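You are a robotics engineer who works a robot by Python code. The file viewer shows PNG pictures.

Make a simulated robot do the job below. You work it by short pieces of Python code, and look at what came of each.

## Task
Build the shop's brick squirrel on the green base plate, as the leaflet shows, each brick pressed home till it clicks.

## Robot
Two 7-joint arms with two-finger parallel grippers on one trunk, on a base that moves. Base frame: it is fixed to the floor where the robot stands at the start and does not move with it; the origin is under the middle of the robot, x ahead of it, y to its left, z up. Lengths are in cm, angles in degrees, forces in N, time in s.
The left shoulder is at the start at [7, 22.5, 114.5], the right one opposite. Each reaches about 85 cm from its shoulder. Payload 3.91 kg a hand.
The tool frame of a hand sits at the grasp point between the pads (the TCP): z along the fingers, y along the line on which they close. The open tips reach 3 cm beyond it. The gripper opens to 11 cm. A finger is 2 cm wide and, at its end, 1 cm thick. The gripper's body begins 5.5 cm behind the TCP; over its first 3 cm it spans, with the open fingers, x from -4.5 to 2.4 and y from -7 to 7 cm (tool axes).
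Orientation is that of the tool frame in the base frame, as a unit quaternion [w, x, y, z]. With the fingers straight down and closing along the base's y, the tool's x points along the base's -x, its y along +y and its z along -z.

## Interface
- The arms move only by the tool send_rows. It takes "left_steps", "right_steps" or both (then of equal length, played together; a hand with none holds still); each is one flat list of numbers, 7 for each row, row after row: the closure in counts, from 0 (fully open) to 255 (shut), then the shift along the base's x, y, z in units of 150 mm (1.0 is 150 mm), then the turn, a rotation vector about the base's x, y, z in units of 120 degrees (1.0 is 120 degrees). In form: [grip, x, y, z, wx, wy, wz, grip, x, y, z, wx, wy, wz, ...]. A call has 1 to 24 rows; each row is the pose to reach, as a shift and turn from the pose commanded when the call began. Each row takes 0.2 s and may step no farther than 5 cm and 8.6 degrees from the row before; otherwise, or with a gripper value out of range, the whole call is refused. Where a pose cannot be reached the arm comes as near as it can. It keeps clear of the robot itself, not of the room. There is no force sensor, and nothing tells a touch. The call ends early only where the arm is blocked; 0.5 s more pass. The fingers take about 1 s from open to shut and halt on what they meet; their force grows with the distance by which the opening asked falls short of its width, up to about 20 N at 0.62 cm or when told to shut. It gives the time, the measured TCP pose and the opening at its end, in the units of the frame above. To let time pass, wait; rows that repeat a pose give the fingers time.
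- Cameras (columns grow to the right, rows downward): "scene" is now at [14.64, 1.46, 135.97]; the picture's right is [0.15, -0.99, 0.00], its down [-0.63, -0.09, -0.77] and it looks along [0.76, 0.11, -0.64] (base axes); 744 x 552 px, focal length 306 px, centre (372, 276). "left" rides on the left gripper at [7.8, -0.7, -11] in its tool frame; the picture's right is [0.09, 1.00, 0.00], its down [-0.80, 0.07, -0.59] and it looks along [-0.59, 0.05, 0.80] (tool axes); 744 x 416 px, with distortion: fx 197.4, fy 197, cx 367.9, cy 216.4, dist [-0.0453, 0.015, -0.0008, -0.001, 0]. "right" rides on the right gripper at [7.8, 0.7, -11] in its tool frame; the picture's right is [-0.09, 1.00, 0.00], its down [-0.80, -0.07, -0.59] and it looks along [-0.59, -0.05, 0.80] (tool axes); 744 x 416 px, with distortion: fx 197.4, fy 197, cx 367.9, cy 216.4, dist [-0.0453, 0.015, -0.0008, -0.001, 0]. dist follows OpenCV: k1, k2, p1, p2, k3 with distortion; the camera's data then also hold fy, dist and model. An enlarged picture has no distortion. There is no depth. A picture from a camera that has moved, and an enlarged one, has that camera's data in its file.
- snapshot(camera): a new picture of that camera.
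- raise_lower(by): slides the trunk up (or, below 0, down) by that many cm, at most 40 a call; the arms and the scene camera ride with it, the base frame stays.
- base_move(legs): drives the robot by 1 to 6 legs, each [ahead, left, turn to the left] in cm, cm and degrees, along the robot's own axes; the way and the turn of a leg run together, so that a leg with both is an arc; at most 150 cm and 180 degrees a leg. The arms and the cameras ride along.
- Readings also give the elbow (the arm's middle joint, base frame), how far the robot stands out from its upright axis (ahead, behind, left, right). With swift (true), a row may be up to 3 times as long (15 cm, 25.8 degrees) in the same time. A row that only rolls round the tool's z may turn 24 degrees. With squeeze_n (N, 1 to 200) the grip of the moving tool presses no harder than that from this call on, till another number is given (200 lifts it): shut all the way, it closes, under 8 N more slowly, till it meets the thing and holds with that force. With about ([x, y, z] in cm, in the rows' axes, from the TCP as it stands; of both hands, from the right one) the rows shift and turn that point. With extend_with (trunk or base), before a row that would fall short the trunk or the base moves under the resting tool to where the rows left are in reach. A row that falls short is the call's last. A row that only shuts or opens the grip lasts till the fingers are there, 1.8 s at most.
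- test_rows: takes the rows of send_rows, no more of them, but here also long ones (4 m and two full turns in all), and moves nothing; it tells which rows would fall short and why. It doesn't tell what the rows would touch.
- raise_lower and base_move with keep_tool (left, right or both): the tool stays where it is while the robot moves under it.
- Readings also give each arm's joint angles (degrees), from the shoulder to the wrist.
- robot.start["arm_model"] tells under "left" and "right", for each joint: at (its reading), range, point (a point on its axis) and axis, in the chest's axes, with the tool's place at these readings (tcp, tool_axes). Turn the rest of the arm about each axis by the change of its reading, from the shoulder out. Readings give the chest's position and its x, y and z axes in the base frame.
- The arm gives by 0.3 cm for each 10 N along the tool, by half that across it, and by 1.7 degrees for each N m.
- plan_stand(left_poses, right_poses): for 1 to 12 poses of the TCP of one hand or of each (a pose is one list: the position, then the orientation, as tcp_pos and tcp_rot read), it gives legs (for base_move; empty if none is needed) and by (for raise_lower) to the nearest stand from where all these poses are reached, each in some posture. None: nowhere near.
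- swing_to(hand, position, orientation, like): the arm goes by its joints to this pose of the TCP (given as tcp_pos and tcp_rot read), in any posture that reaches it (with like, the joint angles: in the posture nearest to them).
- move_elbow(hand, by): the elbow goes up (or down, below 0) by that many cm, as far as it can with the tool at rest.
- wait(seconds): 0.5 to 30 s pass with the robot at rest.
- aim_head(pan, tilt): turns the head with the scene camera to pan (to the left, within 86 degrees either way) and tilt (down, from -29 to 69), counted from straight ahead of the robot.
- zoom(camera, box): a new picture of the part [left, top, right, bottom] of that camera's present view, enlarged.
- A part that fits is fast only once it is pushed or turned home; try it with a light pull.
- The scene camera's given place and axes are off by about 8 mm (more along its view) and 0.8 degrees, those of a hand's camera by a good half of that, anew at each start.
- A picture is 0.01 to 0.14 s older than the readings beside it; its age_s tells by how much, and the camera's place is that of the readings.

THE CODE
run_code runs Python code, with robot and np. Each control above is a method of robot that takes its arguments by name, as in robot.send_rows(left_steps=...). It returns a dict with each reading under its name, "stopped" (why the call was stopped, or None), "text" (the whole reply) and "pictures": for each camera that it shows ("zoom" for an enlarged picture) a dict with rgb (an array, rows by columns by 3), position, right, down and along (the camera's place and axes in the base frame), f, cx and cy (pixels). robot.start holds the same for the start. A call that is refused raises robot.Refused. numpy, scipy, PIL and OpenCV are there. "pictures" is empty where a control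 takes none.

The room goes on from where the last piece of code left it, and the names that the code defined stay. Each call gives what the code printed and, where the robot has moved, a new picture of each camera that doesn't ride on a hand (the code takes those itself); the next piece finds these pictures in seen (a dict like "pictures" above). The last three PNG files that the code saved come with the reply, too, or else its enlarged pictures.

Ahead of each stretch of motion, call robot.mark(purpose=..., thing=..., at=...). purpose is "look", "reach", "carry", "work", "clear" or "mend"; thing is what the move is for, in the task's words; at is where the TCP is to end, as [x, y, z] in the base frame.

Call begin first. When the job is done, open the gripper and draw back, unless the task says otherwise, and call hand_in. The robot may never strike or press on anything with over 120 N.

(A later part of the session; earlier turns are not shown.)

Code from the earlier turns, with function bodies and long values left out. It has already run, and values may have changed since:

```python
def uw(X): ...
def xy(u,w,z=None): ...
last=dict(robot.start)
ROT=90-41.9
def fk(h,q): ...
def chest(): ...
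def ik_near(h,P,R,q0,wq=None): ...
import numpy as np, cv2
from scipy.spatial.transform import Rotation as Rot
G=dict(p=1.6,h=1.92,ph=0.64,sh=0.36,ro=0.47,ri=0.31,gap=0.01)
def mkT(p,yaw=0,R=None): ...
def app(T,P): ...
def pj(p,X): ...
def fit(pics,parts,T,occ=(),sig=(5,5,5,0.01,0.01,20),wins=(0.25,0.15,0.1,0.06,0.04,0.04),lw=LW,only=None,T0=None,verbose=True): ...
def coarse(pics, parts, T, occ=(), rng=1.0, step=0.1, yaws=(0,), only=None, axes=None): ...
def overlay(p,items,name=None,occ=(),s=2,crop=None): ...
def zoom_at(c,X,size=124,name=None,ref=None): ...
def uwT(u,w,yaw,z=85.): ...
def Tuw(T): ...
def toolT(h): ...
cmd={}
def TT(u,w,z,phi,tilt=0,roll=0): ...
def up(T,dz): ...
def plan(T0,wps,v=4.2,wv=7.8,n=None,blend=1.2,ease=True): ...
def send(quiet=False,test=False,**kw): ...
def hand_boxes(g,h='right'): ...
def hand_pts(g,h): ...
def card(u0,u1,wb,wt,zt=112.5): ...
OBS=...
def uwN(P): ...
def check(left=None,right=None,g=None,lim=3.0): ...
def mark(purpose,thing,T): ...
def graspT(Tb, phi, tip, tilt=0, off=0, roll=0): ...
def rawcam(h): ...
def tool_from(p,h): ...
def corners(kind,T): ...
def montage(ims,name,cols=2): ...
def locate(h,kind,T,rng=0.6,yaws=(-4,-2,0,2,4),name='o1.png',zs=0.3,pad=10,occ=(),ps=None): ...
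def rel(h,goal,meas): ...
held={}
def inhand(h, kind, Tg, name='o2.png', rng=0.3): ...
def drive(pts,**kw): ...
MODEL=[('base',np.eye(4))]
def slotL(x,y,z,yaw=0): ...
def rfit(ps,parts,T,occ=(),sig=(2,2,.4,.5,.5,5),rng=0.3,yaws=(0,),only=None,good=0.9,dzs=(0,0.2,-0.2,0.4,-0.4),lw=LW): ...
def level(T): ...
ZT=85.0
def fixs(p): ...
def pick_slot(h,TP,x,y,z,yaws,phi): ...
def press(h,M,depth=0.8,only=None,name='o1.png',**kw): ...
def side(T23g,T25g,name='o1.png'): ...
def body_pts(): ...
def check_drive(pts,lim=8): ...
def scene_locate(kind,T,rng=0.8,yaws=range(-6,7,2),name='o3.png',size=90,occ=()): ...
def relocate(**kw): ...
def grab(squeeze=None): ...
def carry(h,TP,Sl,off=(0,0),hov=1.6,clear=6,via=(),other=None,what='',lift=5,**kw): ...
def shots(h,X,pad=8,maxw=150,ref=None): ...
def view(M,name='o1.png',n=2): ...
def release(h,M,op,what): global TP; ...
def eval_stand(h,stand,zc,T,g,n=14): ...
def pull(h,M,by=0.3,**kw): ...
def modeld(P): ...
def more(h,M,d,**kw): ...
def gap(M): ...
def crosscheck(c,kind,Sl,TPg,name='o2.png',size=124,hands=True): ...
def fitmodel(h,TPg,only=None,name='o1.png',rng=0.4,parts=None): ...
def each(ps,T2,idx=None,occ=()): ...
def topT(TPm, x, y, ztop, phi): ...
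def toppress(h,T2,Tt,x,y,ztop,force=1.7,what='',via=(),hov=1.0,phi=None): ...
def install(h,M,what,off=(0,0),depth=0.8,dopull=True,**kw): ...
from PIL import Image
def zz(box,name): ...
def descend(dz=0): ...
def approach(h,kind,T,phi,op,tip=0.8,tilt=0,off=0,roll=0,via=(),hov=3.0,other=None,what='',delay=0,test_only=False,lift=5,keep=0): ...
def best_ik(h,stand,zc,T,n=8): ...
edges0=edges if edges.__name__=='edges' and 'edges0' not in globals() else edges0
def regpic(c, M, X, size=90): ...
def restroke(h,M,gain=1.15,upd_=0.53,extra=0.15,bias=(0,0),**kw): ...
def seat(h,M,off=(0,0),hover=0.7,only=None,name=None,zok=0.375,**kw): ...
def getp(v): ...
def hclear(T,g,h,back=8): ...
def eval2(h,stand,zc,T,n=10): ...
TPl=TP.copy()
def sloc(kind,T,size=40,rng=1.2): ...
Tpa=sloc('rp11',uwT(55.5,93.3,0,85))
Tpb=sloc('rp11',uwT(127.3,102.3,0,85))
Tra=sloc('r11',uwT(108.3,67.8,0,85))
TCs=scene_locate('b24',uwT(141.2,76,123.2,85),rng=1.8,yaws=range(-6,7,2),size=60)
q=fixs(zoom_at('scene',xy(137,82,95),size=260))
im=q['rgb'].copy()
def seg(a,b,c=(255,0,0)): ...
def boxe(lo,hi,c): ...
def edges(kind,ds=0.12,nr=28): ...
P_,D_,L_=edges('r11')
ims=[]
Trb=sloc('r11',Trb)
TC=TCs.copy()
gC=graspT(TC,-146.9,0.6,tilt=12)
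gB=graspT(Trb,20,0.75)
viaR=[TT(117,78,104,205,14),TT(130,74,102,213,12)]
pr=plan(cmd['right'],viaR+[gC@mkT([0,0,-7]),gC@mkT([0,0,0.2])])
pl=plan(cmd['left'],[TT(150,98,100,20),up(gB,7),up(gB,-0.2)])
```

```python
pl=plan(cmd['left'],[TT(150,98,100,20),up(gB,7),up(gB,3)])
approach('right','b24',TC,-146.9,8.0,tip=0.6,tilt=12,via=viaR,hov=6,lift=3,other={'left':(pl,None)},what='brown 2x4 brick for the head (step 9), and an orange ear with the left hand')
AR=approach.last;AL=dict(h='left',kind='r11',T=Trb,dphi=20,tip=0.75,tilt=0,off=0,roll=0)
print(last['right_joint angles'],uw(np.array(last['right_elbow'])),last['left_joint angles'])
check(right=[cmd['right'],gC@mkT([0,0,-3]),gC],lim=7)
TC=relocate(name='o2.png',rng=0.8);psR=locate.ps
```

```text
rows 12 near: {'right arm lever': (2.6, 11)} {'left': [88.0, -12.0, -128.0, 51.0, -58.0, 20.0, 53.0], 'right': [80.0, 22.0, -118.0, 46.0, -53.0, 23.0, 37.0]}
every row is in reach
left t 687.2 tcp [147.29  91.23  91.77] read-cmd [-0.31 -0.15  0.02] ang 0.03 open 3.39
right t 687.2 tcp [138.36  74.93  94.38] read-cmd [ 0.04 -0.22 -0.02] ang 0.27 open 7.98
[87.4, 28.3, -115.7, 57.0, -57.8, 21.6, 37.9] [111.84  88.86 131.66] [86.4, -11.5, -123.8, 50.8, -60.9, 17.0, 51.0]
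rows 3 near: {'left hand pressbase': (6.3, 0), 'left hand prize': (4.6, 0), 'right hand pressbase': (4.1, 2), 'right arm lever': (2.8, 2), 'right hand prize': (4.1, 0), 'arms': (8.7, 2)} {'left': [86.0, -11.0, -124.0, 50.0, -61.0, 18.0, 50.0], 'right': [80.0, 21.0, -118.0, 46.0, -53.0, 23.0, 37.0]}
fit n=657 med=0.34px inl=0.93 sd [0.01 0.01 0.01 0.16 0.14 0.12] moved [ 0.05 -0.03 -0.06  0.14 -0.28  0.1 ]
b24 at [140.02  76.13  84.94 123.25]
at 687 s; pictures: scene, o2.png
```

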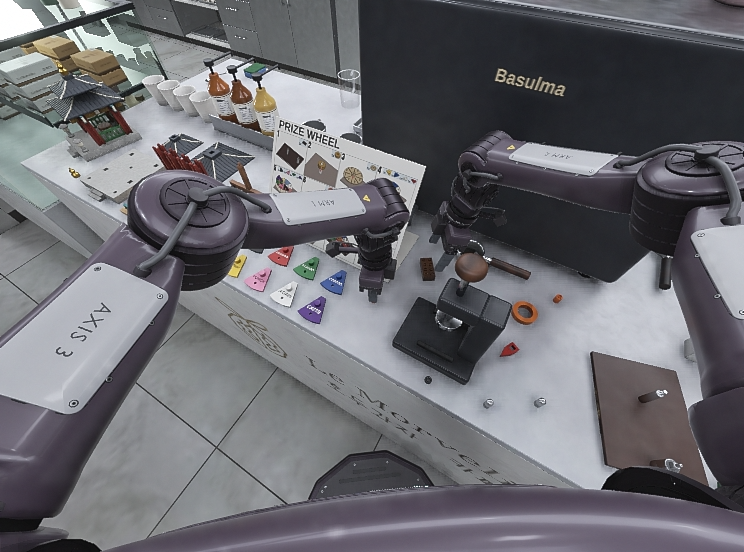

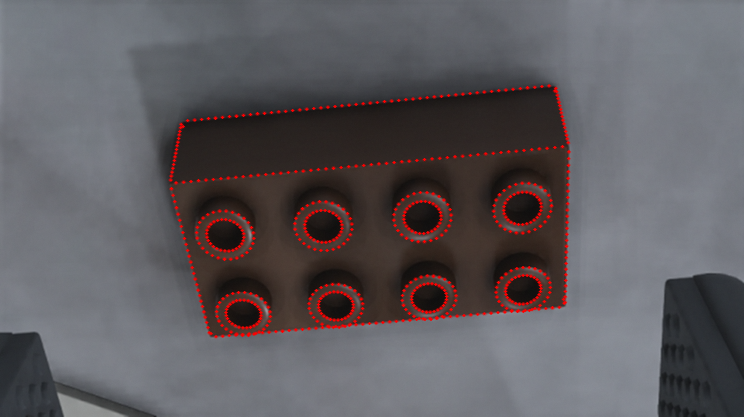

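```python
gC=graspT(TC,-146.8,0.6,tilt=12)
q0=np.array(last['right_joint angles']);c,A=chest()
for d3 in (-25,-12,0,12,25,40):
    qq=q0.copy();qq[2]+=d3
    r=ik_near('right',A.T@(gC[:3,3]-c),A.T@gC[:3,:3],qq,wq=np.array([.1,.1,10,.1,.1,.1,.1]))
    q=r[0] if isinstance(r,tuple) else r
    pts=fk('right',q);pts=[x for x in pts if np.ndim(x)==2 and len(x)>=7][0]@A.T+c
    S=np.array([pts[3]+(pts[4]-pts[3])*s for s in np.linspace(0,1,8)]);P=uwN(S);rr=np.array([5.8,5,4.2,4,4,4,4.2,5.3])
    print(np.round(q),'elbow',P[0].round(1),'knob clearance (cyl) %.1f'%(OBS['lever'](P)-rr).min(),'(ball) %.1f'%(np.linalg.norm(P-[128,93.2,114.3],axis=1)-3.3-rr).min())
def locate_r(h,kind,T,name='o1.png',rng=0.8,zs=0.3):
    ps=shots(h,corners(kind,T),pad=16,maxw=190)
    T2=coarse(ps,kind,T,rng=rng,step=0.08) if rng else T
    T2,i=fit(ps,kind,T2,sig=(5,5,zs,.1,.1,.01),wins=(.15,.1,.06,.04,.04))
    if name: montage([overlay(p,[(kind,T2)],s=1) for p in ps],name)
    print(kind,'at',Tuw(T2));locate.ps=ps;return T2
AL['T']=locate_r('left','r11',Trb);psL=locate.ps
```

```text
[  89.   18. -141.   54.  -35.   32.   55.] elbow [116.5  89.9 131.4] knob clearance (cyl) 2.5 (ball) 5.4
[  85.   21. -128.   52.  -45.   26.   45.] elbow [115.   89.6 129.6] knob clearance (cyl) 2.8 (ball) 5.6
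[  80.   24. -116.   50.  -53.   20.   37.] elbow [113.8  89.5 127.8] knob clearance (cyl) 3.5 (ball) 5.8
[  76.   25. -104.   49.  -59.   13.   31.] elbow [112.8  89.6 126.1] knob clearance (cyl) 4.1 (ball) 6.0
[ 70.  27. -91.  47. -64.   5.  24.] elbow [111.9  90.  124.2] knob clearance (cyl) 4.7 (ball) 6.0
[ 65.  27. -76.  46. -69.  -5.  18.] elbow [111.2  90.6 122.1] knob clearance (cyl) 5.2 (ball) 6.0
fit n=130 med=0.33px inl=0.91 sd [0.03 0.01 0.07 0.1  0.1  0.01] moved [ 0.01 -0.05  0.05  0.    0.02 -0.  ]
r11 at [147.41  91.35  85.05  -0.  ]
at 687 s; pictures: o1.png
```

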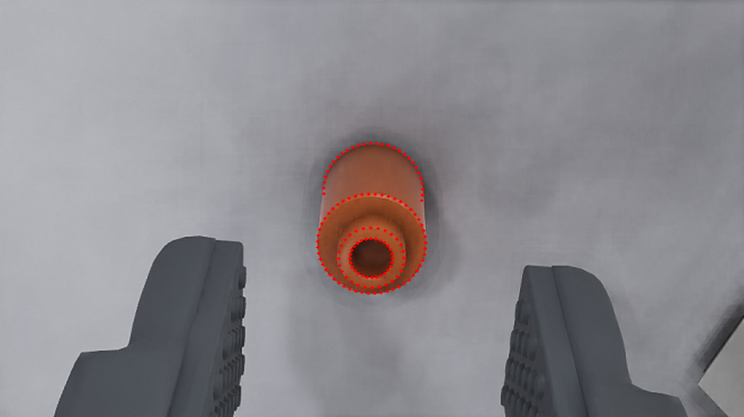

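```python
def gpose(a):
    T=a['T'];return graspT(T,Tuw(T)[3]+a['dphi'],a['tip'],tilt=a['tilt'],off=a['off'],roll=a['roll'])
AL['tip']=0.8
gr=rel('right',gpose(AR),tool_from(psR[0],'right'));gl=rel('left',gpose(AL),tool_from(psL[0],'left'))
pr=plan(cmd['right'],[gr],v=2.2);pl=plan(cmd['left'],[gl],v=1.5)
send(left=(pl,None),right=(pr,None))
AR['T']=locate('right','b24',AR['T'],rng=0.3,yaws=(0,),name='o2.png');TtR=tool_from(locate.ps[0],'right')
AL['T']=locate_r('left','r11',AL['T'],rng=0.4);TtL=tool_from(locate.ps[0],'left')
for a,Tt in ((AR,TtR),(AL,TtL)): print('in tool',(np.linalg.inv(Tt)@a['T'])[:3,3],'wanted',(np.linalg.inv(gpose(a))@a['T'])[:3,3])
```

```text
left t 689.3 tcp [147.42  91.23  88.76] read-cmd [-0.16 -0.29  0.03] ang 0.19 open 3.39
right t 689.3 tcp [139.15  75.98  88.56] read-cmd [-0.27 -0.11  0.04] ang 0.28 open 7.98
fit n=607 med=0.41px inl=0.91 sd [0.01 0.01 0.01 0.14 0.14 0.13] moved [-0.02 -0.01 -0.   -0.01 -0.06  0.1 ]
b24 at [140.01  76.1   84.94 123.35]
fit n=137 med=0.43px inl=0.91 sd [0.03 0.01 0.06 0.1  0.1  0.01] moved [ 0.02  0.01  0.01  0.01  0.01 -0.  ]
r11 at [147.25  91.42  85.06  -0.  ]
in tool [-0.09 -0.25  3.6 ] wanted [0.12 0.   3.59]
in tool [-0.09 -0.12  3.74] wanted [-0.  -0.   3.8]
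at 689 s; pictures: scene, o2.png, o1.png
```

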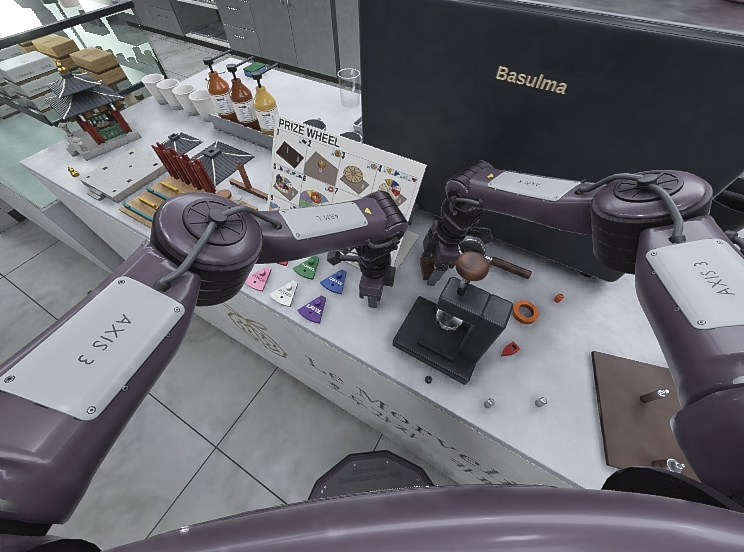

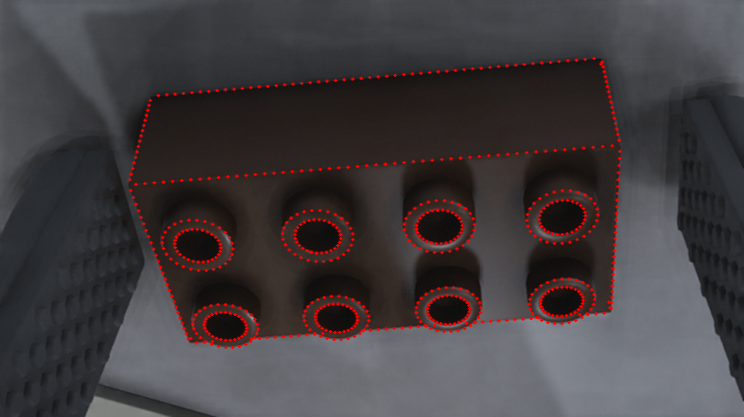

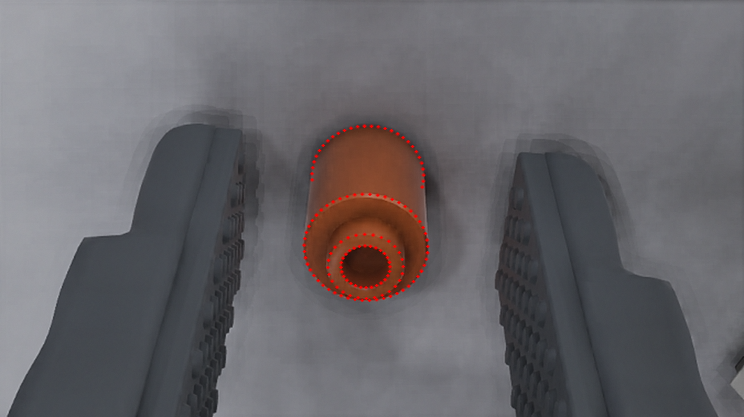

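```python
send(left=([cmd['left']],[255]),right=([cmd['right']],[255]))
def inhand_r(h,kind,Tg,name='o1.png',rng=0.3,rs=1.0):
    ref=rawcam(h);Tt=tool_from(ref,h)
    ps=shots(h,corners(kind,Tt@Tg),ref=ref,maxw=190,pad=14)
    T2=coarse(ps,kind,Tt@Tg,rng=rng,step=0.05) if rng else Tt@Tg
    T2,i=fit(ps,kind,T2,sig=(1,1,.15,rs,rs,.01),wins=(.12,.08,.05,.04,.04))
    if name: montage([overlay(p,[(kind,T2)],s=1) for p in ps],name)
    Tn=np.linalg.inv(Tt)@T2;D=Tn@np.linalg.inv(Tg)
    print('in hand',Tn[:3,3],'change',Tn[:3,3]-Tg[:3,3],np.degrees(Rot.from_matrix(D[:3,:3]).as_rotvec()))
    held[h]=(kind,Tn);return Tn
Tg_=np.linalg.inv(TtR)@AR['T'];Tg_[1,3]=0;inhand('right','b24',Tg_)
Tg_=np.linalg.inv(TtL)@AL['T'];Tg_[1,3]=0;inhand_r('left','r11',Tg_);
```

```text
left t 690.8 tcp [147.41  91.23  88.76] read-cmd [-0.17 -0.28  0.03] ang 0.17 open 1.44
right t 690.8 tcp [139.15  75.91  88.56] read-cmd [-0.27 -0.18  0.04] ang 0.18 open 6.28
fit n=549 med=0.50px inl=0.90 sd [0.01 0.01 0.01 0.17 0.17 0.16] moved [ 0.02  0.01 -0.01 -0.    0.2   0.01]
in hand [-0.12 -0.03  3.61] change [-0.03 -0.03  0.01] [ 0.05  0.19 -0.02]
fit n=113 med=0.48px inl=0.88 sd [0.03 0.02 0.06 0.4  0.41 0.01] moved [-0.02  0.02 -0.01  0.19  0.17  0.  ]
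in hand [-0.12 -0.01  3.75] change [-0.03 -0.01  0.01] [ 0.08 -0.24  0.  ]
at 691 s; pictures: scene, o2.png, o1.png
```

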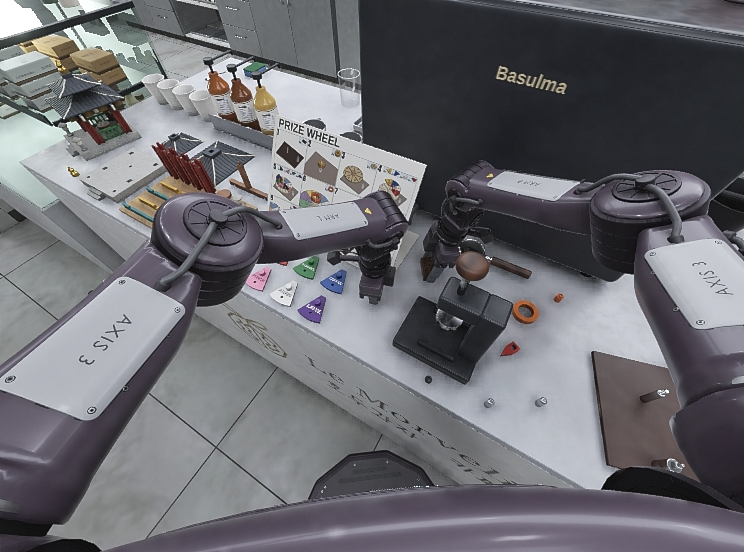

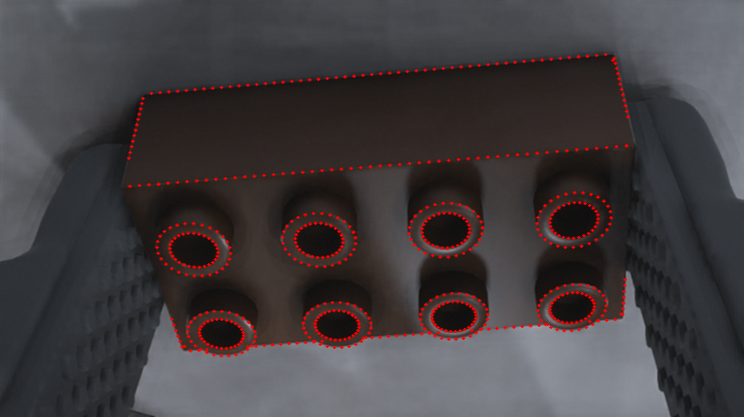

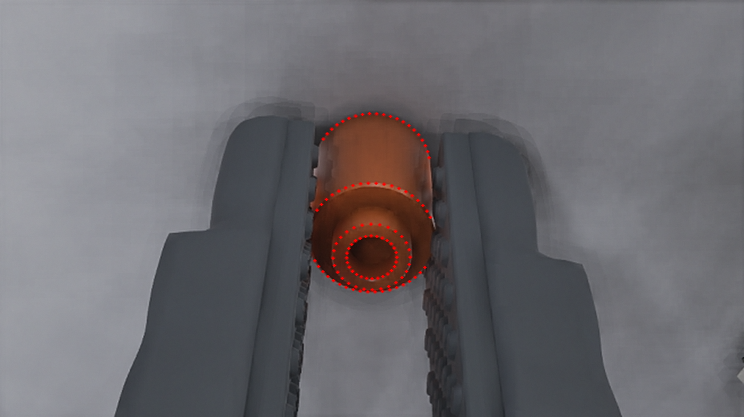

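```python
poses={'R C':('right',TT(67.3,97,97.6,179,12)),'R pa':('right',TT(55.5,93.5,88.7,160,0)),'R p place':('right',TT(65.6,96.1,99.5,-90)),
 'L ear':('left',TT(68.8,94.5,99.6,0)),'L ear2':('left',TT(68.8,99.3,99.6,0)),'L p place':('left',TT(65.6,97.7,99.5,-90)),'L ra':('left',TT(108,67.7,88.8,0,0)),'L pb':('left',TT(127.3,102.4,88.7,-5,0)),'L pb2':('left',TT(127.3,102.4,88.7,90,0))}
for st in [(84,137.5,-106),(82,137.5,-110),(86,137.5,-112)]:
    print(st)
    for k,(h,T) in poses.items(): print('   ',k,eval2(h,st,133.6,T,n=7)[:2])
for ph,tl in ((0,0),(180,0),(90,0),(45,0),(135,0),(60,15),(90,15),(90,25)):
    print('pb',ph,tl,hclear(TT(127.3,102.4,88.7,ph,tl),2.2,'left'))
for ph,tl in ((0,0),(180,0),(160,0),(135,0),(90,0),(20,0),(-90,0),(45,0)):
    print('pa',ph,tl,hclear(TT(55.5,93.5,88.7,ph,tl),2.2,'right'))
```

```text
(84, 137.5, -106)
    R C [((10.3, 'model'), [65, 29, -77, 95, -83, -13, 46]), ((10.3, 'model'), [81, 30, -97, 98, -70, -2, 52])]
    R pa [((1.9, 'leaflet'), [90, 23, -128, 81, -53, 5, 64])]
    R p place [((12.2, 'model'), [84, 24, -97, 95, -81, -6, -35])]
    L ear [((11.5, 'model'), [83, 7, -95, 81, -83, -6, 90])]
    L ear2 [((11.5, 'model'), [83, 6, -97, 90, -82, -6, 99]), ((11.5, 'model'), [84, 6, -98, 90, -82, -6, 100])]
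    L p place [((12.2, 'model'), [82, 1, -95, 79, -83, -6, 4]), ((12.2, 'model'), [84, 0, -98, 79, -81, -4, 5])]
    L ra [((5.2, 'espresso'), [73, 21, -126, 13, -61, 35, 23])]
    L pb []
    L pb2 []
(82, 137.5, -110)
    R C [((10.3, 'model'), [67, 21, -80, 91, -83, -13, 46]), ((10.3, 'model'), [68, 21, -81, 91, -82, -12, 47])]
    R pa [((1.9, 'leaflet'), [58, 21, -73, 68, -82, -29, 41])]
    R p place [((12.2, 'model'), [82, 15, -95, 89, -83, -7, -36]), ((12.2, 'model'), [83, 15, -96, 90, -82, -6, -35])]
    L ear [((11.5, 'model'), [86, 16, -99, 91, -80, -4, 94])]
    L ear2 []
    L p place [((12.2, 'model'), [82, 10, -95, 88, -83, -7, 8]), ((12.2, 'model'), [82, 10, -95, 88, -83, -7, 8])]
    L ra []
    L pb [((0.4, 'presshead'), [-6, 110, -66, 107, -17, 4, 22])]
    L pb2 []
(86, 137.5, -112)
    R C [((10.3, 'model'), [70, 24, -82, 90, -81, -9, 41]), ((10.3, 'model'), [71, 24, -84, 90, -80, -8, 42])]
    R pa []
    R p place [((12.2, 'model'), [82, 18, -95, 89, -83, -7, -42]), ((12.2, 'model'), [82, 18, -94, 88, -84, -8, -42])]
    L ear [((11.5, 'model'), [90, 11, -105, 86, -75, 2, 97])]
    L ear2 [((11.5, 'model'), [86, 10, -100, 92, -79, -4, 104])]
    L p place [((12.2, 'model'), [85, 5, -98, 82, -81, -4, 9])]
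    L ra []
    L pb []
    L pb2 []
pb 0 0 [(0.5, 'lever'), (0.5, 'presscol')]
pb 180 0 [(0.5, 'lever'), (0.5, 'presscol')]
pb 90 0 [(1.3, 'lever'), (1.3, 'presscol')]
pb 45 0 [(0.4, 'presshead'), (0.6, 'lever')]
pb 135 0 [(0.4, 'presscol'), (0.4, 'presshead')]
pb 60 15 [(0.3, 'pressbase'), (2.0, 'lever')]
pb 90 15 [(1.2, 'pressbase'), (2.9, 'lever')]
pb 90 25 [(0.7, 'pressbase'), (3.7, 'lever')]
pa 0 0 [(-0.0, 'leaflet'), (2.3, 'model')]
pa 180 0 [(0.5, 'leaflet'), (2.3, 'model')]
pa 160 0 [(-0.1, 'leaflet'), (2.3, 'model')]
pa 135 0 [(-0.1, 'leaflet'), (1.8, 'model')]
pa 90 0 [(0.0, 'leaflet'), (1.9, 'model')]
pa 20 0 [(0.1, 'leaflet'), (2.2, 'model')]
pa -90 0 [(0.0, 'leaflet'), (1.9, 'model')]
pa 45 0 [(0.1, 'leaflet'), (2.2, 'model')]
at 691 s; pictures: none, as the robot has not moved
```

```python
print(hand_boxes(2.2,'right'))
SlC=slotL(3.5,2.5,8.32,90)
MODEL.append(('b24',SlC))
def hclear(T,g,h,back=8,keys=None,vertical=False):
    o={}
    for d in np.linspace(0,back,3):
        HP=uwN(app(up(T,d) if vertical else T@mkT([0,0,-d]),hand_pts(g,h)))
        for k,f in OBS.items():
            if keys and k not in keys: continue
            o[k]=min(o.get(k,99),round(float(f(HP).min()),1))
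    return sorted((v,k) for k,v in o.items())[:2]
res=[]
for ph in range(0,360,10):
    for tl in (-15,-10,-5,0,5,10,15):
        T=graspT(Tpa,ph,0.3,tilt=tl);r=hclear(T,2.4,'right',keys=('leaflet','model','strut'),vertical=True);res.append((r[0][0],ph,tl,r))
MODEL.pop()
for r in sorted(res,reverse=True)[:14]: print(r)
for tl in (0,): print([r for r in sorted(res,reverse=True) if r[2]==0][:4])
```

```text
[((-1, 1.1, 0), (1, 2.1500000000000004, 3)), ((-1, -2.1500000000000004, 0), (1, -1.1, 3)), ((-1.1, 1.1, -7), (1.1, 2.7, 0)), ((-1.1, -2.7, -7), (1.1, -1.1, 0)), ((-2.4, -5.4, -11), (2.4, 5.4, -5.5)), ((-4.6, -2.5, -11), (-2.4, 2.5, -5.5)), ((-3.6, -3.6, -15), (3.6, 3.6, -11)), ((6.3, -1.1, -14), (10.8, 2.5, -9.8)), ((3, -1, -15), (7, 1, -12))]
(1.2, 180, -5, [(1.2, 'model'), (1.6, 'leaflet')])
(1.1, 170, -5, [(1.1, 'model'), (1.2, 'leaflet')])
(1.1, 160, -10, [(1.1, 'model'), (1.4, 'leaflet')])
(0.9, 350, 15, [(0.9, 'model'), (1.5, 'leaflet')])
(0.8, 350, 10, [(0.8, 'leaflet'), (1.2, 'model')])
(0.8, 160, -5, [(0.8, 'leaflet'), (1.8, 'model')])
(0.8, 150, -10, [(0.8, 'leaflet'), (0.8, 'model')])
(0.7, 320, 15, [(0.7, 'model'), (0.8, 'leaflet')])
(0.7, 170, -10, [(0.7, 'model'), (2.2, 'leaflet')])
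(0.7, 140, -15, [(0.7, 'model'), (0.8, 'leaflet')])
(0.7, 70, 10, [(0.7, 'leaflet'), (0.8, 'model')])
(0.6, 190, -10, [(0.6, 'model'), (1.1, 'leaflet')])
(0.6, 170, -15, [(0.6, 'model'), (2.8, 'leaflet')])
(0.5, 270, -15, [(0.5, 'leaflet'), (0.9, 'model')])
[(0.5, 170, 0, [(0.5, 'leaflet'), (1.8, 'model')]), (0.4, 180, 0, [(0.4, 'leaflet'), (2.0, 'model')]), (0.1, 50, 0, [(0.1, 'leaflet'), (1.8, 'model')]), (0.1, 40, 0, [(0.1, 'leaflet'), (1.8, 'model')])]
at 691 s; pictures: none, as the robot has not moved
```

```python
def eval3(h,stand,zc,T,q0):
    A=Rot.from_euler('z',stand[2]-ROT,degrees=True).as_matrix();c=xy(stand[0],stand[1],zc)+A@[0.4,0.1,0]
    r=ik_near(h,A.T@(T[:3,3]-c),A.T@T[:3,:3],np.array(q0,float));q=r[0] if isinstance(r,tuple) else r
    out=fk(h,q);pts=[x for x in out if np.ndim(x)==2 and len(x)>=7][0]@A.T+c
    S=[(pts[3]+(pts[4]-pts[3])*s,r_) for s,r_ in zip(np.linspace(0,1,8),[5.8,5,4.2,4,4,4,4.2,5.3])]+[(pts[5],5.5),(pts[6],4.2),((pts[4]+pts[5])/2,4.8)]
    P=uwN(np.array([s[0] for s in S]));rr=np.array([s[1] for s in S])
    return min((round(float((f(P)-rr).min()),1),k) for k,f in OBS.items()),np.round(q).astype(int).tolist(),np.round(r[1:],2) if isinstance(r,tuple) else ''
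poses={'R C':('right',TT(67.3,97,97.6,179,12),[81,30,-97,98,-70,-2,52]),'R pa':('right',graspT(Tpa,180,0.3,tilt=-4),[90,23,-128,81,-53,5,64]),'R eye':('right',TT(65.6,96.1,99.2,-90,-4),[84,24,-97,95,-81,-6,-35]),
 'L ear':('left',TT(68.8,94.5,99.6,0),[83,7,-95,81,-83,-6,90]),'L eye':('left',TT(65.6,97.7,99.2,-90,10),[82,1,-95,79,-83,-6,4]),'L ra':('left',graspT(Tra,70,0.8,tilt=15),[76,42,-94,56,-55,-8,109]),'L pb':('left',graspT(Tpb,90,0.3,tilt=10),[60,90,-100,100,-50,0,100])}
for st in [(84,137.5,-106),(84,137.5,-100),(87,137.5,-103)]:
    print(st)
    for k,(h,T,q0) in poses.items(): print('   ',k,eval3(h,st,133.6,T,q0))
```

```text
(84, 137.5, -106)
    R C ((10.3, 'model'), [81, 30, -97, 98, -70, -2, 52], array([0.]))
    R pa ((2.5, 'leaflet'), [92, 18, -133, 81, -51, 5, 49], array([0.]))
    R eye ((11.9, 'model'), [84, 26, -97, 99, -79, -10, -33], array([0.]))
    L ear ((11.5, 'model'), [83, 7, -95, 81, -83, -6, 90], array([0.]))
    L eye ((11.7, 'model'), [81, 0, -94, 71, -84, 3, -3], array([0.]))
    L ra ((2.6, 'lever'), [71, 49, -98, 55, -49, 1, 94], array([0.]))
    L pb ((4.2, 'lever'), [57, 109, -112, 112, -26, -10, 102], array([0.]))
(84, 137.5, -100)
    R C ((10.3, 'model'), [80, 39, -97, 104, -69, -4, 54], array([0.]))
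    R pa ((2.5, 'leaflet'), [93, 27, -134, 88, -51, 2, 51], array([0.]))
    R eye ((11.9, 'model'), [83, 34, -97, 105, -79, -12, -30], array([0.]))
    L ear ((11.5, 'model'), [83, -2, -96, 73, -82, -5, 85], array([0.]))
    L eye ((11.7, 'model'), [82, -9, -95, 63, -84, 4, -8], array([0.]))
    L ra ((4.0, 'lever'), [72, 37, -100, 46, -51, 3, 92], array([0.]))
    L pb ((4.2, 'lever'), [57, 102, -106, 111, -32, -12, 102], array([0.]))
(87, 137.5, -103)
    R C ((10.3, 'model'), [81, 39, -98, 102, -69, -2, 49], array([0.]))
    R pa ((2.5, 'leaflet'), [93, 26, -135, 84, -50, 4, 46], array([0.]))
    R eye ((11.9, 'model'), [84, 35, -98, 103, -78, -11, -36], array([0.]))
    L ear ((11.5, 'model'), [83, -4, -96, 69, -82, -4, 86], array([0.]))
    L eye ((11.7, 'model'), [82, -11, -96, 58, -84, 5, -8], array([0.]))
    L ra ((1.8, 'lever'), [72, 40, -98, 52, -51, 0, 96], array([0.]))
    L pb ((4.2, 'lever'), [56, 104, -108, 115, -30, -15, 105], array([0.]))
at 691 s; pictures: none, as the robot has not moved
```

```python
pr=plan(cmd['right'],[cmd['right']@mkT([0,0,-8]),TT(130,74,103,213,12),TT(117,78,106,205,14),TT(110.8,87.6,106.3,194,16)])
pl=plan(cmd['left'],[up(cmd['left'],7),TT(150,99,101,20),TT(155,122.5,103,19)])
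check(left=pl,right=pr,lim=5);t=send(test=True,left=(pl,None),right=(pr,None));print(t)
if t.startswith('every'):
    mark('carry','brown 2x4 brick to the head (step 9), orange ear in the left hand',TPl@SlC@np.linalg.inv(held['right'][1]))
    send(left=(pl,None),right=(pr,None))
    for pts in ([(104,143,-72),(82,137.7,-100)],[(102,143.5,-75),(82,137.7,-100)]): check_drive(pts)
```

```text
rows 12 near: {'right hand pressbase': (4.9, 0), 'right arm lever': (3.9, 0), 'right hand prize': (3.9, 0)} {'left': [109.0, 54.0, -120.0, 134.0, -72.0, -3.0, 59.0], 'right': [109.0, 100.0, -110.0, 124.0, -79.0, 7.0, 48.0]}
every row is in reach
left t 694.4 tcp [154.8  122.53 102.78] read-cmd [-0.2   0.03 -0.22] ang 0.26 open 1.44
right t 694.4 tcp [110.55  87.57 106.39] read-cmd [-0.25 -0.03  0.09] ang 0.27 open 6.28
{'arm presscol': (7.3, 1.0, 0.5), 'arm presshead': (7.3, 1.0, 0.5), 'base counter': (4.4, 0.0, 0.0), 'arm model': (3.8, 1.0, 0.2), 'arm lever': (7.0, 1.0, 0.5), 'arm post1': (7.2, 1.0, 1.0)}
{'arm presscol': (7.5, 0.0, 0.0), 'arm presshead': (7.5, 0.0, 0.0), 'base counter': (4.4, 0.0, 0.0), 'arm model': (3.8, 0.0, 1.0), 'arm lever': (7.7, 1.0, 0.5), 'arm post1': (7.2, 1.0, 1.0)}
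at 694 s; pictures: scene
```

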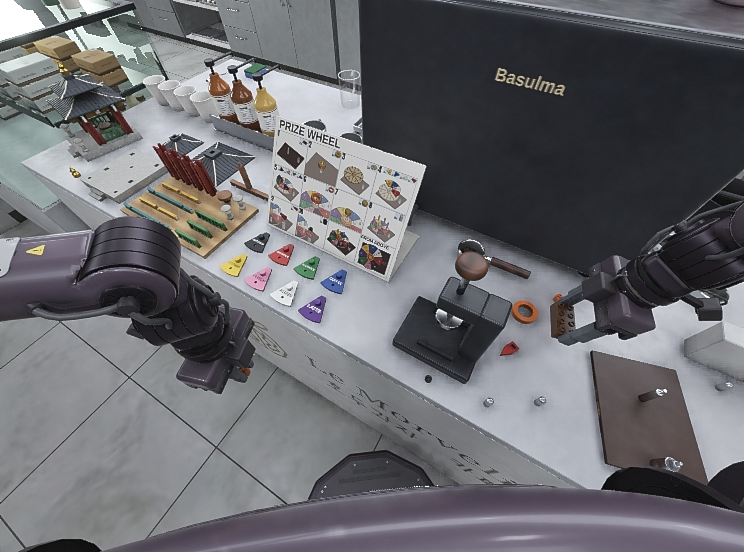

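```python
drive([(102,143.5,-75),(82,137.7,-100)])
def scene_model(TPg,name='o1.png'):
    q=fixs(zoom_at('scene',(TPg@slotL(3.5,2.5,5))[:3,3],size=100))
    occ=[(b,toolT(h)) for h in cmd for b in hand_boxes(last[h+'_opening'],h)]
    T2,i=rfit([q],MODEL,TPg,rng=0.8,yaws=(-1,0,1),sig=(5,5,.2,.2,.2,5),occ=occ);print('scene model',Tuw(T2),i['inl'])
    if name: montage([cv2.convertScaleAbs(q['rgb'],alpha=1.3),overlay(q,[(MODEL,T2)],s=1)],name)
    T2=level(T2);T2[2,3]=ZT;return T2,q
TPr,q=scene_model(TPl);TP=TPr.copy()
print(Tuw(cmd['left']),Tuw(cmd['right']))
```

```text
drive None 697.9 [  81.56  138.22 -100.5 ]
scene model [ 68.26  97.04  85.16 178.61] 0.941407098324573
[ 94.99 102.54 102.86 -28.25] [ 39.28 111.13 106.33 146.69]
at 698 s; pictures: scene, o1.png
```

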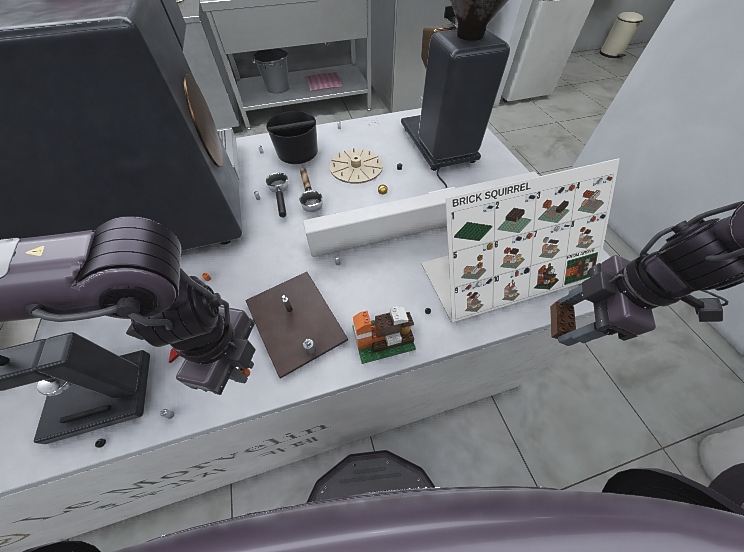

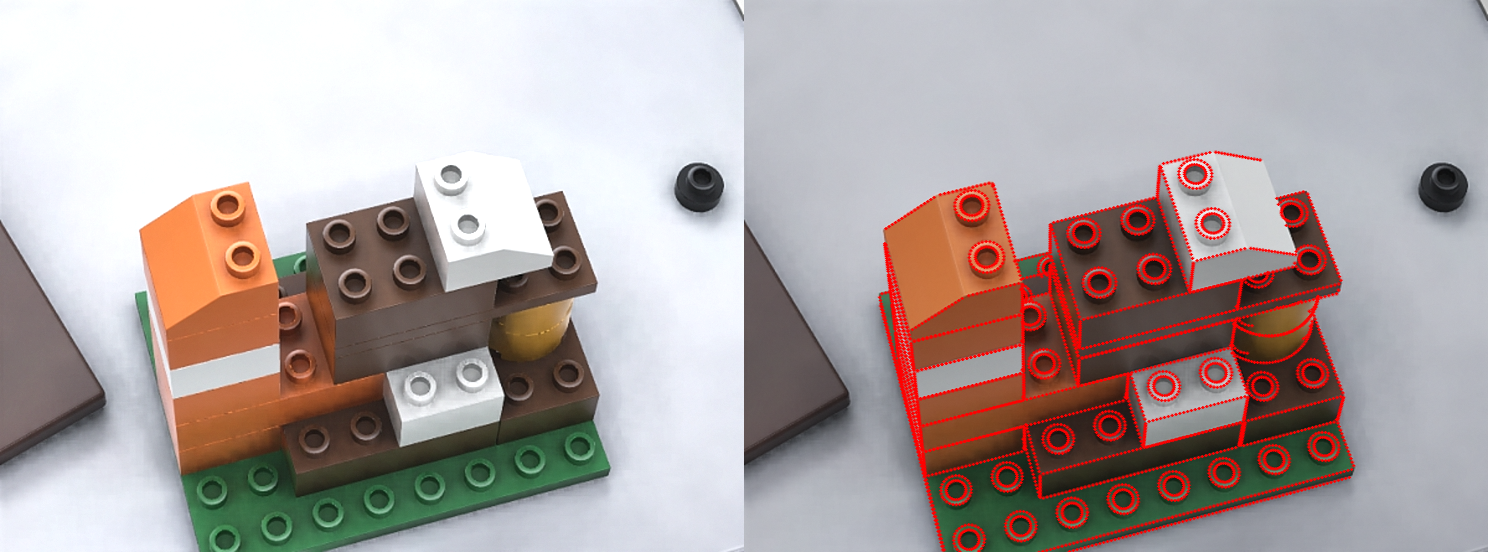

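```python
SlC=pick_slot('right',TPr,3.5,2.5,8.32,(90,270),180)
MR=carry('right',TPr,SlC,off=(-0.5,0),hov=2.6,clear=7,lift=0,what='brown 2x4 brick onto the head (step 9)',name=None)
view(MR)
```

```text
rows 12 near: {'right hand model': (1.5, 11)} {'left': [104.0, 55.0, -116.0, 133.0, -74.0, -4.0, 58.0], 'right': [92.0, 30.0, -113.0, 103.0, -58.0, 2.0, 63.0]}
every row is in reach
right t 701.3 tcp [ 67.97  97.04 100.12] read-cmd [ 0.06 -0.04  0.05] ang 0.33 open 6.28
[96.9, 31.7, -112.2, 107.0, -59.8, 4.7, 65.8]
held inl 0.97 n 616 slip [ 0.   -0.01  0.01] [ 0.06 -0.11 -0.06] | model inl 0.95 n 2679 [ 68.3   96.95  84.99 178.87] tilt [-0.2  -0.11]
   piece off its place (plate axes): [-0.706, -0.087, 2.567] rot [ 0.37 -0.12 -0.44]
at 701 s; pictures: scene, o1.png
```

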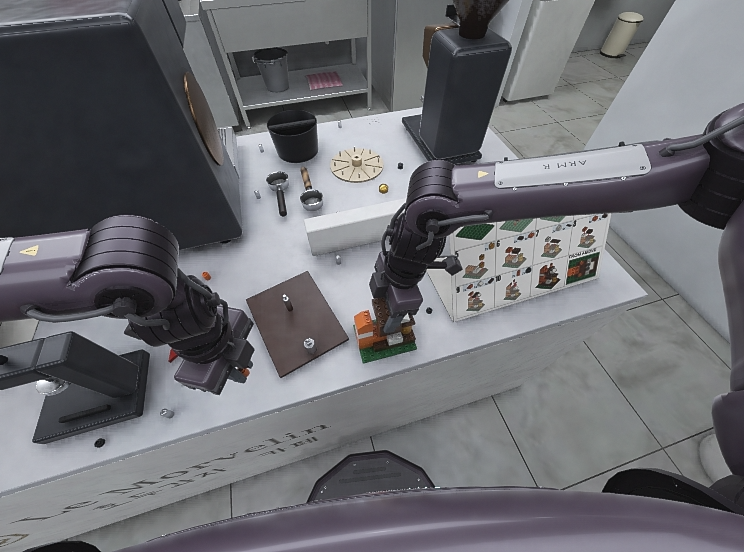

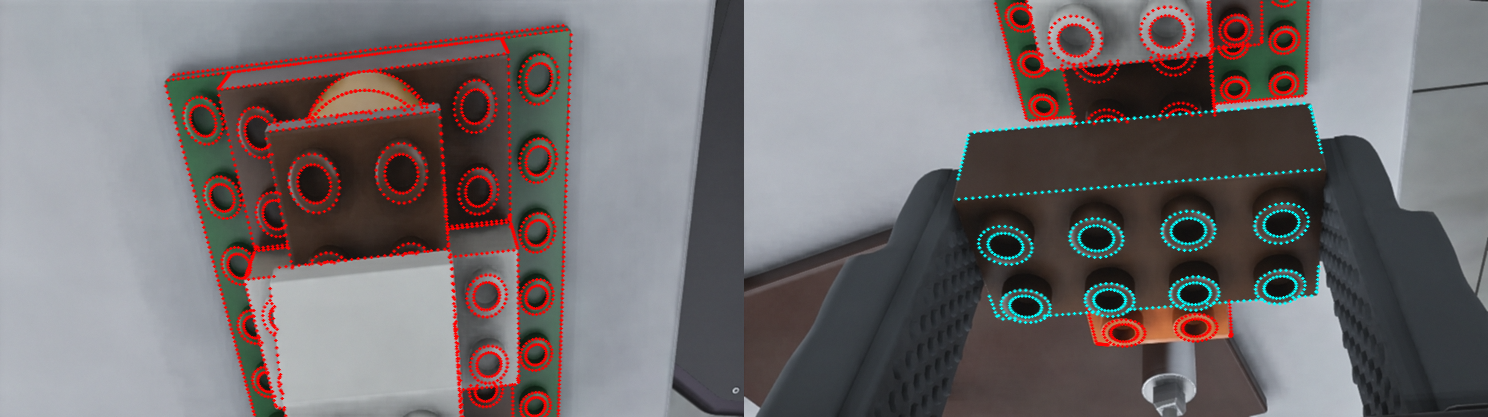

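```python
MR,ok=install('right',MR,'brown 2x4 brick on the head (step 9)',off=(-0.2,0),depth=0.8,dopull=False)
```

```text
held inl 0.97 n 891 slip [-0.01 -0.    0.01] [ 0.01 -0.09 -0.01] | model inl 0.93 n 3572 [ 68.19  96.82  84.97 178.92] tilt [-0.11 -0.14]
   piece off its place (plate axes): [-0.233, 0.102, 0.64] rot [0.3 0.4 0.1]
held inl 0.96 n 904 slip [ 0.  0. -0.] [-0.05  0.02 -0.01] | model inl 0.92 n 3589 [ 68.25  96.91  84.96 179.  ] tilt [-0.13 -0.13]
   piece off its place (plate axes): [-0.031, 0.088, 0.352] rot [0.23 0.41 0.04]
held inl 0.97 n 904 slip [-0. -0. -0.] [ 0.01 -0.04  0.01] | model inl 0.92 n 3577 [ 68.26  97.    85.01 178.99] tilt [-0.27 -0.09]
   piece off its place (plate axes): [-0.055, 0.021, 0.314] rot [ 0.26  0.36 -0.07]
right t 705.9 tcp [67.22 96.99 97.49] read-cmd [ 0.09 -0.22  0.85] ang 0.36 open 6.28
held inl 0.96 n 560 slip [ 0.01  0.   -0.01] [-0.09  0.2   0.03] | model inl 0.90 n 2326 [ 68.1   97.1   84.92 179.08] tilt [-0.17 -0.27]
   piece off its place (plate axes): [-0.055, 0.019, -0.047] rot [ 0.13  0.26 -0.09]
   gap on axis -0.003 inl 0.89
OK [-0.11 -0.04  3.61]
at 706 s; pictures: scene, o1.png
```

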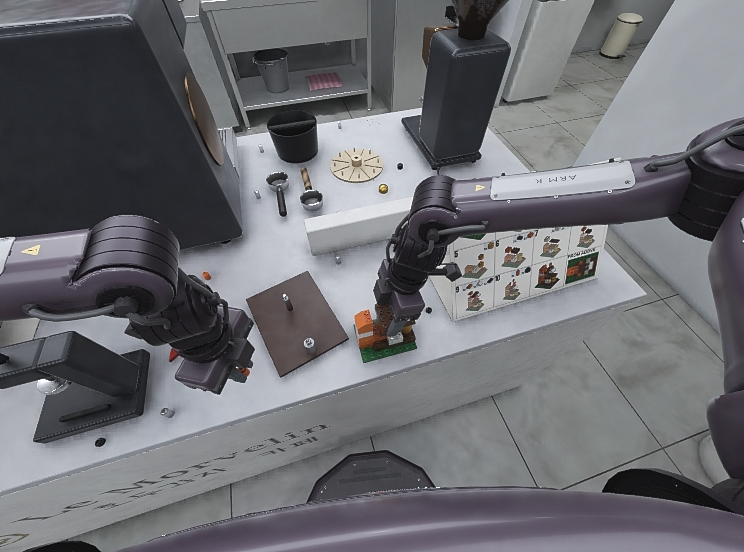

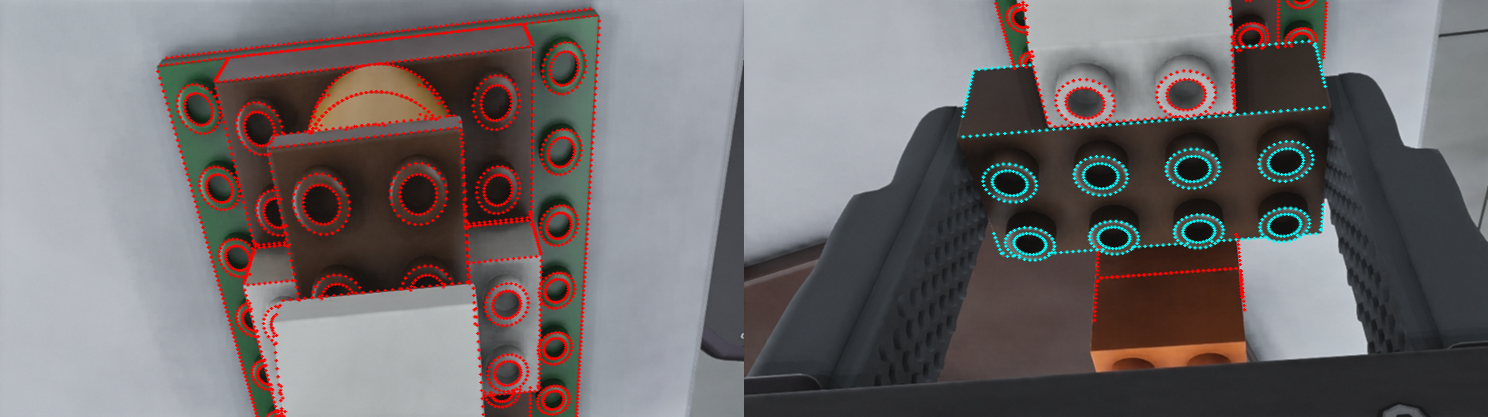

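```python
MR=pull('right',MR,by=0.35);gap(MR)
ims=[];Tpa=sloc('rp11',Tpa)
q=fixs(zoom_at('scene',xy(52,91,97),size=200));im=q['rgb'].copy()
seg((51.3,97.6,85),(51.3,82.5,112.5));seg((51.3,97.6,85),(9.5,97.6,85));seg((51.3,82.5,112.5),(9.5,82.5,112.5))
Image.fromarray(im).resize((1488,1104),Image.BICUBIC).save('o1.png')
```

```text
held inl 0.93 n 899 slip [ 0. -0.  0.] [-0.03  0.03 -0.03] | model inl 0.94 n 3492 [ 68.13  97.02  85.19 179.11] tilt [-0.13 -0.24]
   piece off its place (plate axes): [-0.055, 0.02, -0.048] rot [ 0.09  0.28 -0.06]
   model lifted by 0.27
   gap on axis -0.004 inl 0.88
scene rp11 [55.45 93.46 85.   -0.  ] 0.84
at 707 s; pictures: scene, o1.png
```

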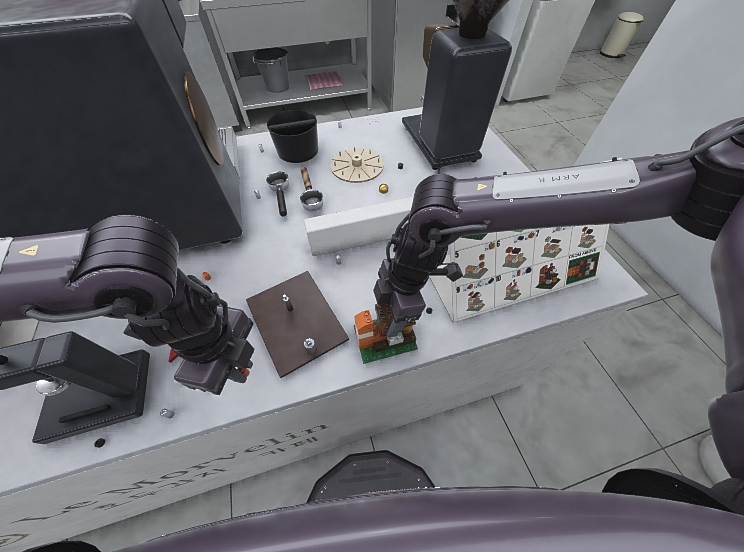

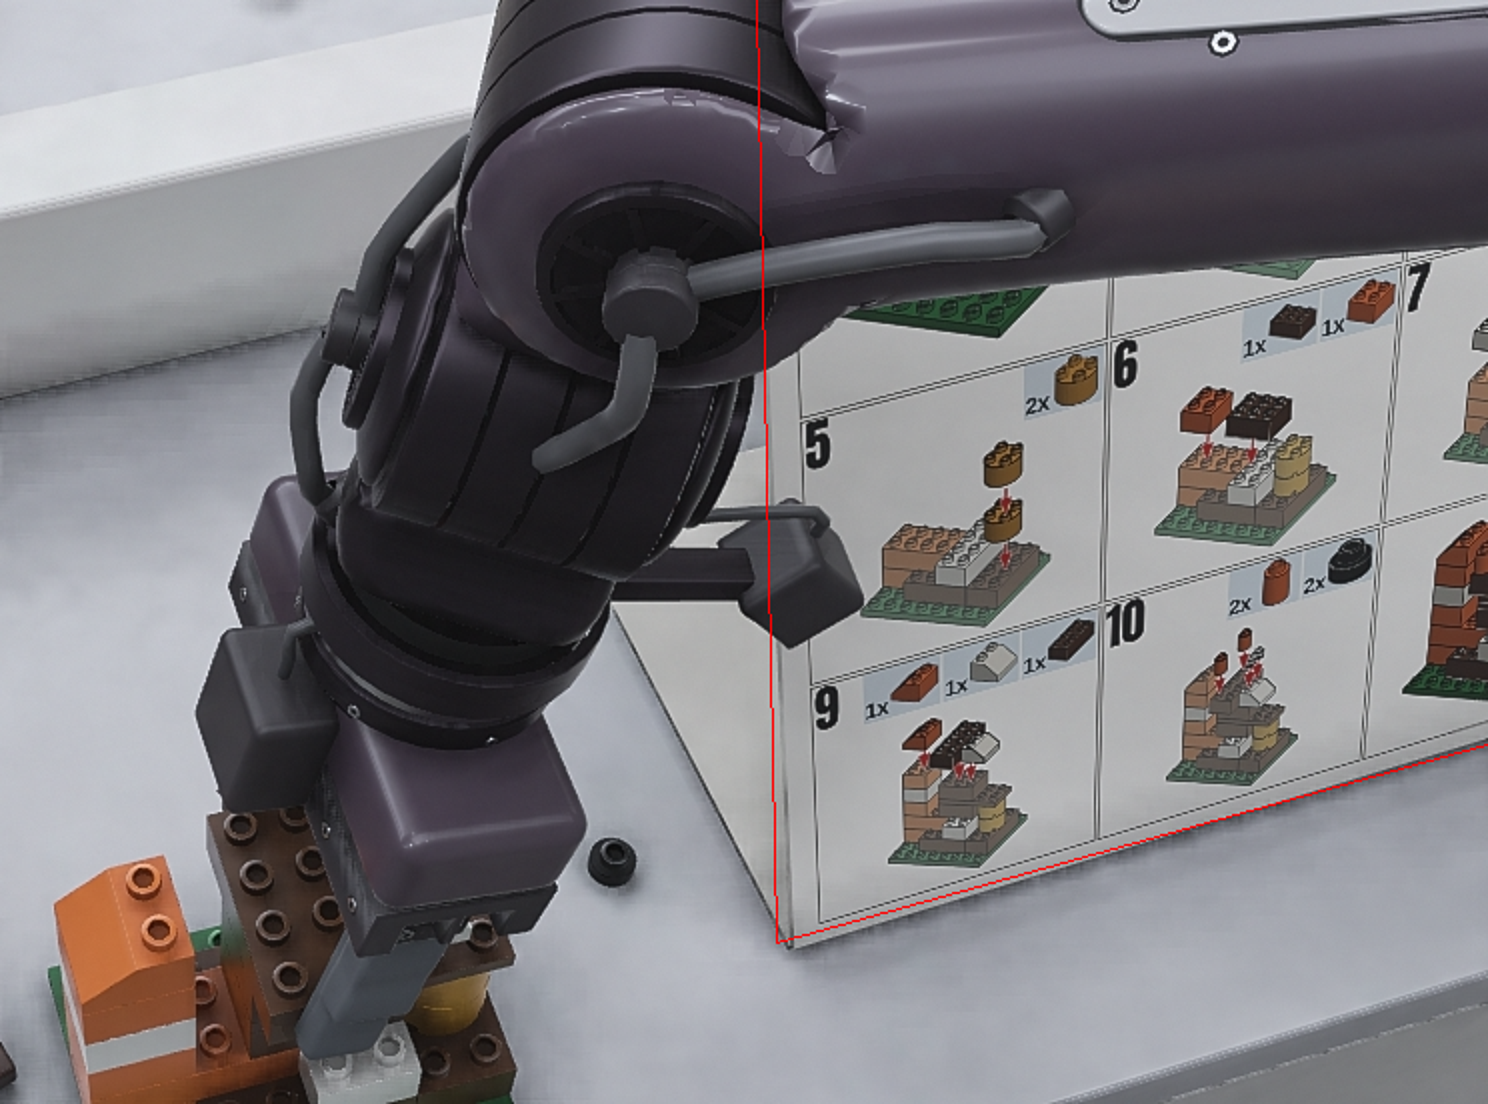

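```python
release('right',MR,7.6,'brown 2x4 brick on the head (step 9)')
TPr=TP.copy();print(Tuw(TPr),len(MODEL))
for ph in (180,175):
  for tl in (-3,-5):
    T=graspT(Tpa,ph,0.25,tilt=tl);print(ph,tl,Tuw(T),hclear(T,2.6,'right',keys=('leaflet','model','strut')))
viaR=[up(cmd['right'],4.5),TT(58,94.5,102,178,0)]
approach('right','rp11',Tpa,177,2.7,tip=0.25,tilt=-4,via=viaR,hov=2.2,lift=6,keep=2,test_only=True)
```

```text
[ 68.13  97.02  85.   179.11] 18
180 -3 [  55.61   93.46   88.25 -180.  ] [(1.1, 'leaflet'), (1.6, 'model')]
180 -5 [  55.71   93.46   88.24 -180.  ] [(1.3, 'model'), (1.6, 'leaflet')]
175 -3 [ 55.61  93.44  88.25 175.  ] [(0.9, 'leaflet'), (1.5, 'model')]
175 -5 [ 55.71  93.43  88.24 175.  ] [(1.1, 'model'), (1.3, 'leaflet')]
rows 9 near: {'right hand model': (0.2, 0), 'right hand leaflet': (1.2, 8)} {'left': [105.0, 55.0, -116.0, 134.0, -74.0, -3.0, 59.0], 'right': [88.0, 27.0, -124.0, 85.0, -58.0, -1.0, 51.0]}
every row is in reach
at 708 s; pictures: scene
```

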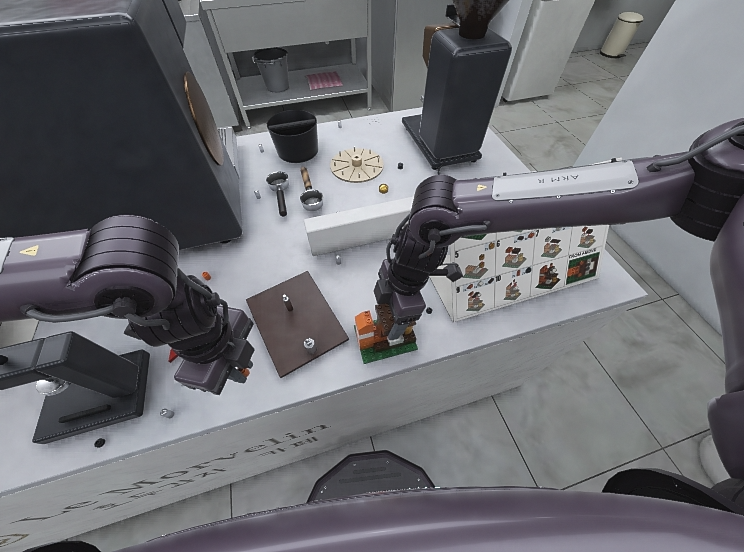

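```python
approach('right','rp11',Tpa,180,2.7,tip=0.25,tilt=-4,via=viaR,hov=2.2,lift=6,keep=3,what='black round plate, an eye (step 10)')
AR=approach.last;AR['T']=locate_r('right','rp11',Tpa,rng=0.6,zs=0.15);psR=locate.ps
q=zoom_at('scene',xy(57,94,94),size=130,name='o2.png')
```

```text
rows 9 near: {'right hand model': (0.2, 0), 'right hand leaflet': (1.4, 8)} {'left': [105.0, 55.0, -116.0, 134.0, -74.0, -3.0, 59.0], 'right': [88.0, 27.0, -125.0, 85.0, -57.0, -1.0, 49.0]}
every row is in reach
right t 709.9 tcp [56.04 93.54 90.25] read-cmd [ 0.22  0.09 -0.19] ang 0.37 open 2.67
fit n=123 med=0.23px inl=0.90 sd [0.01 0.02 0.07 0.1  0.1  0.01] moved [-0.01 -0.   -0.05 -0.01 -0.    0.  ]
rp11 at [55.51 93.34 84.95  0.  ]
at 710 s; pictures: scene, o1.png, o2.png
```

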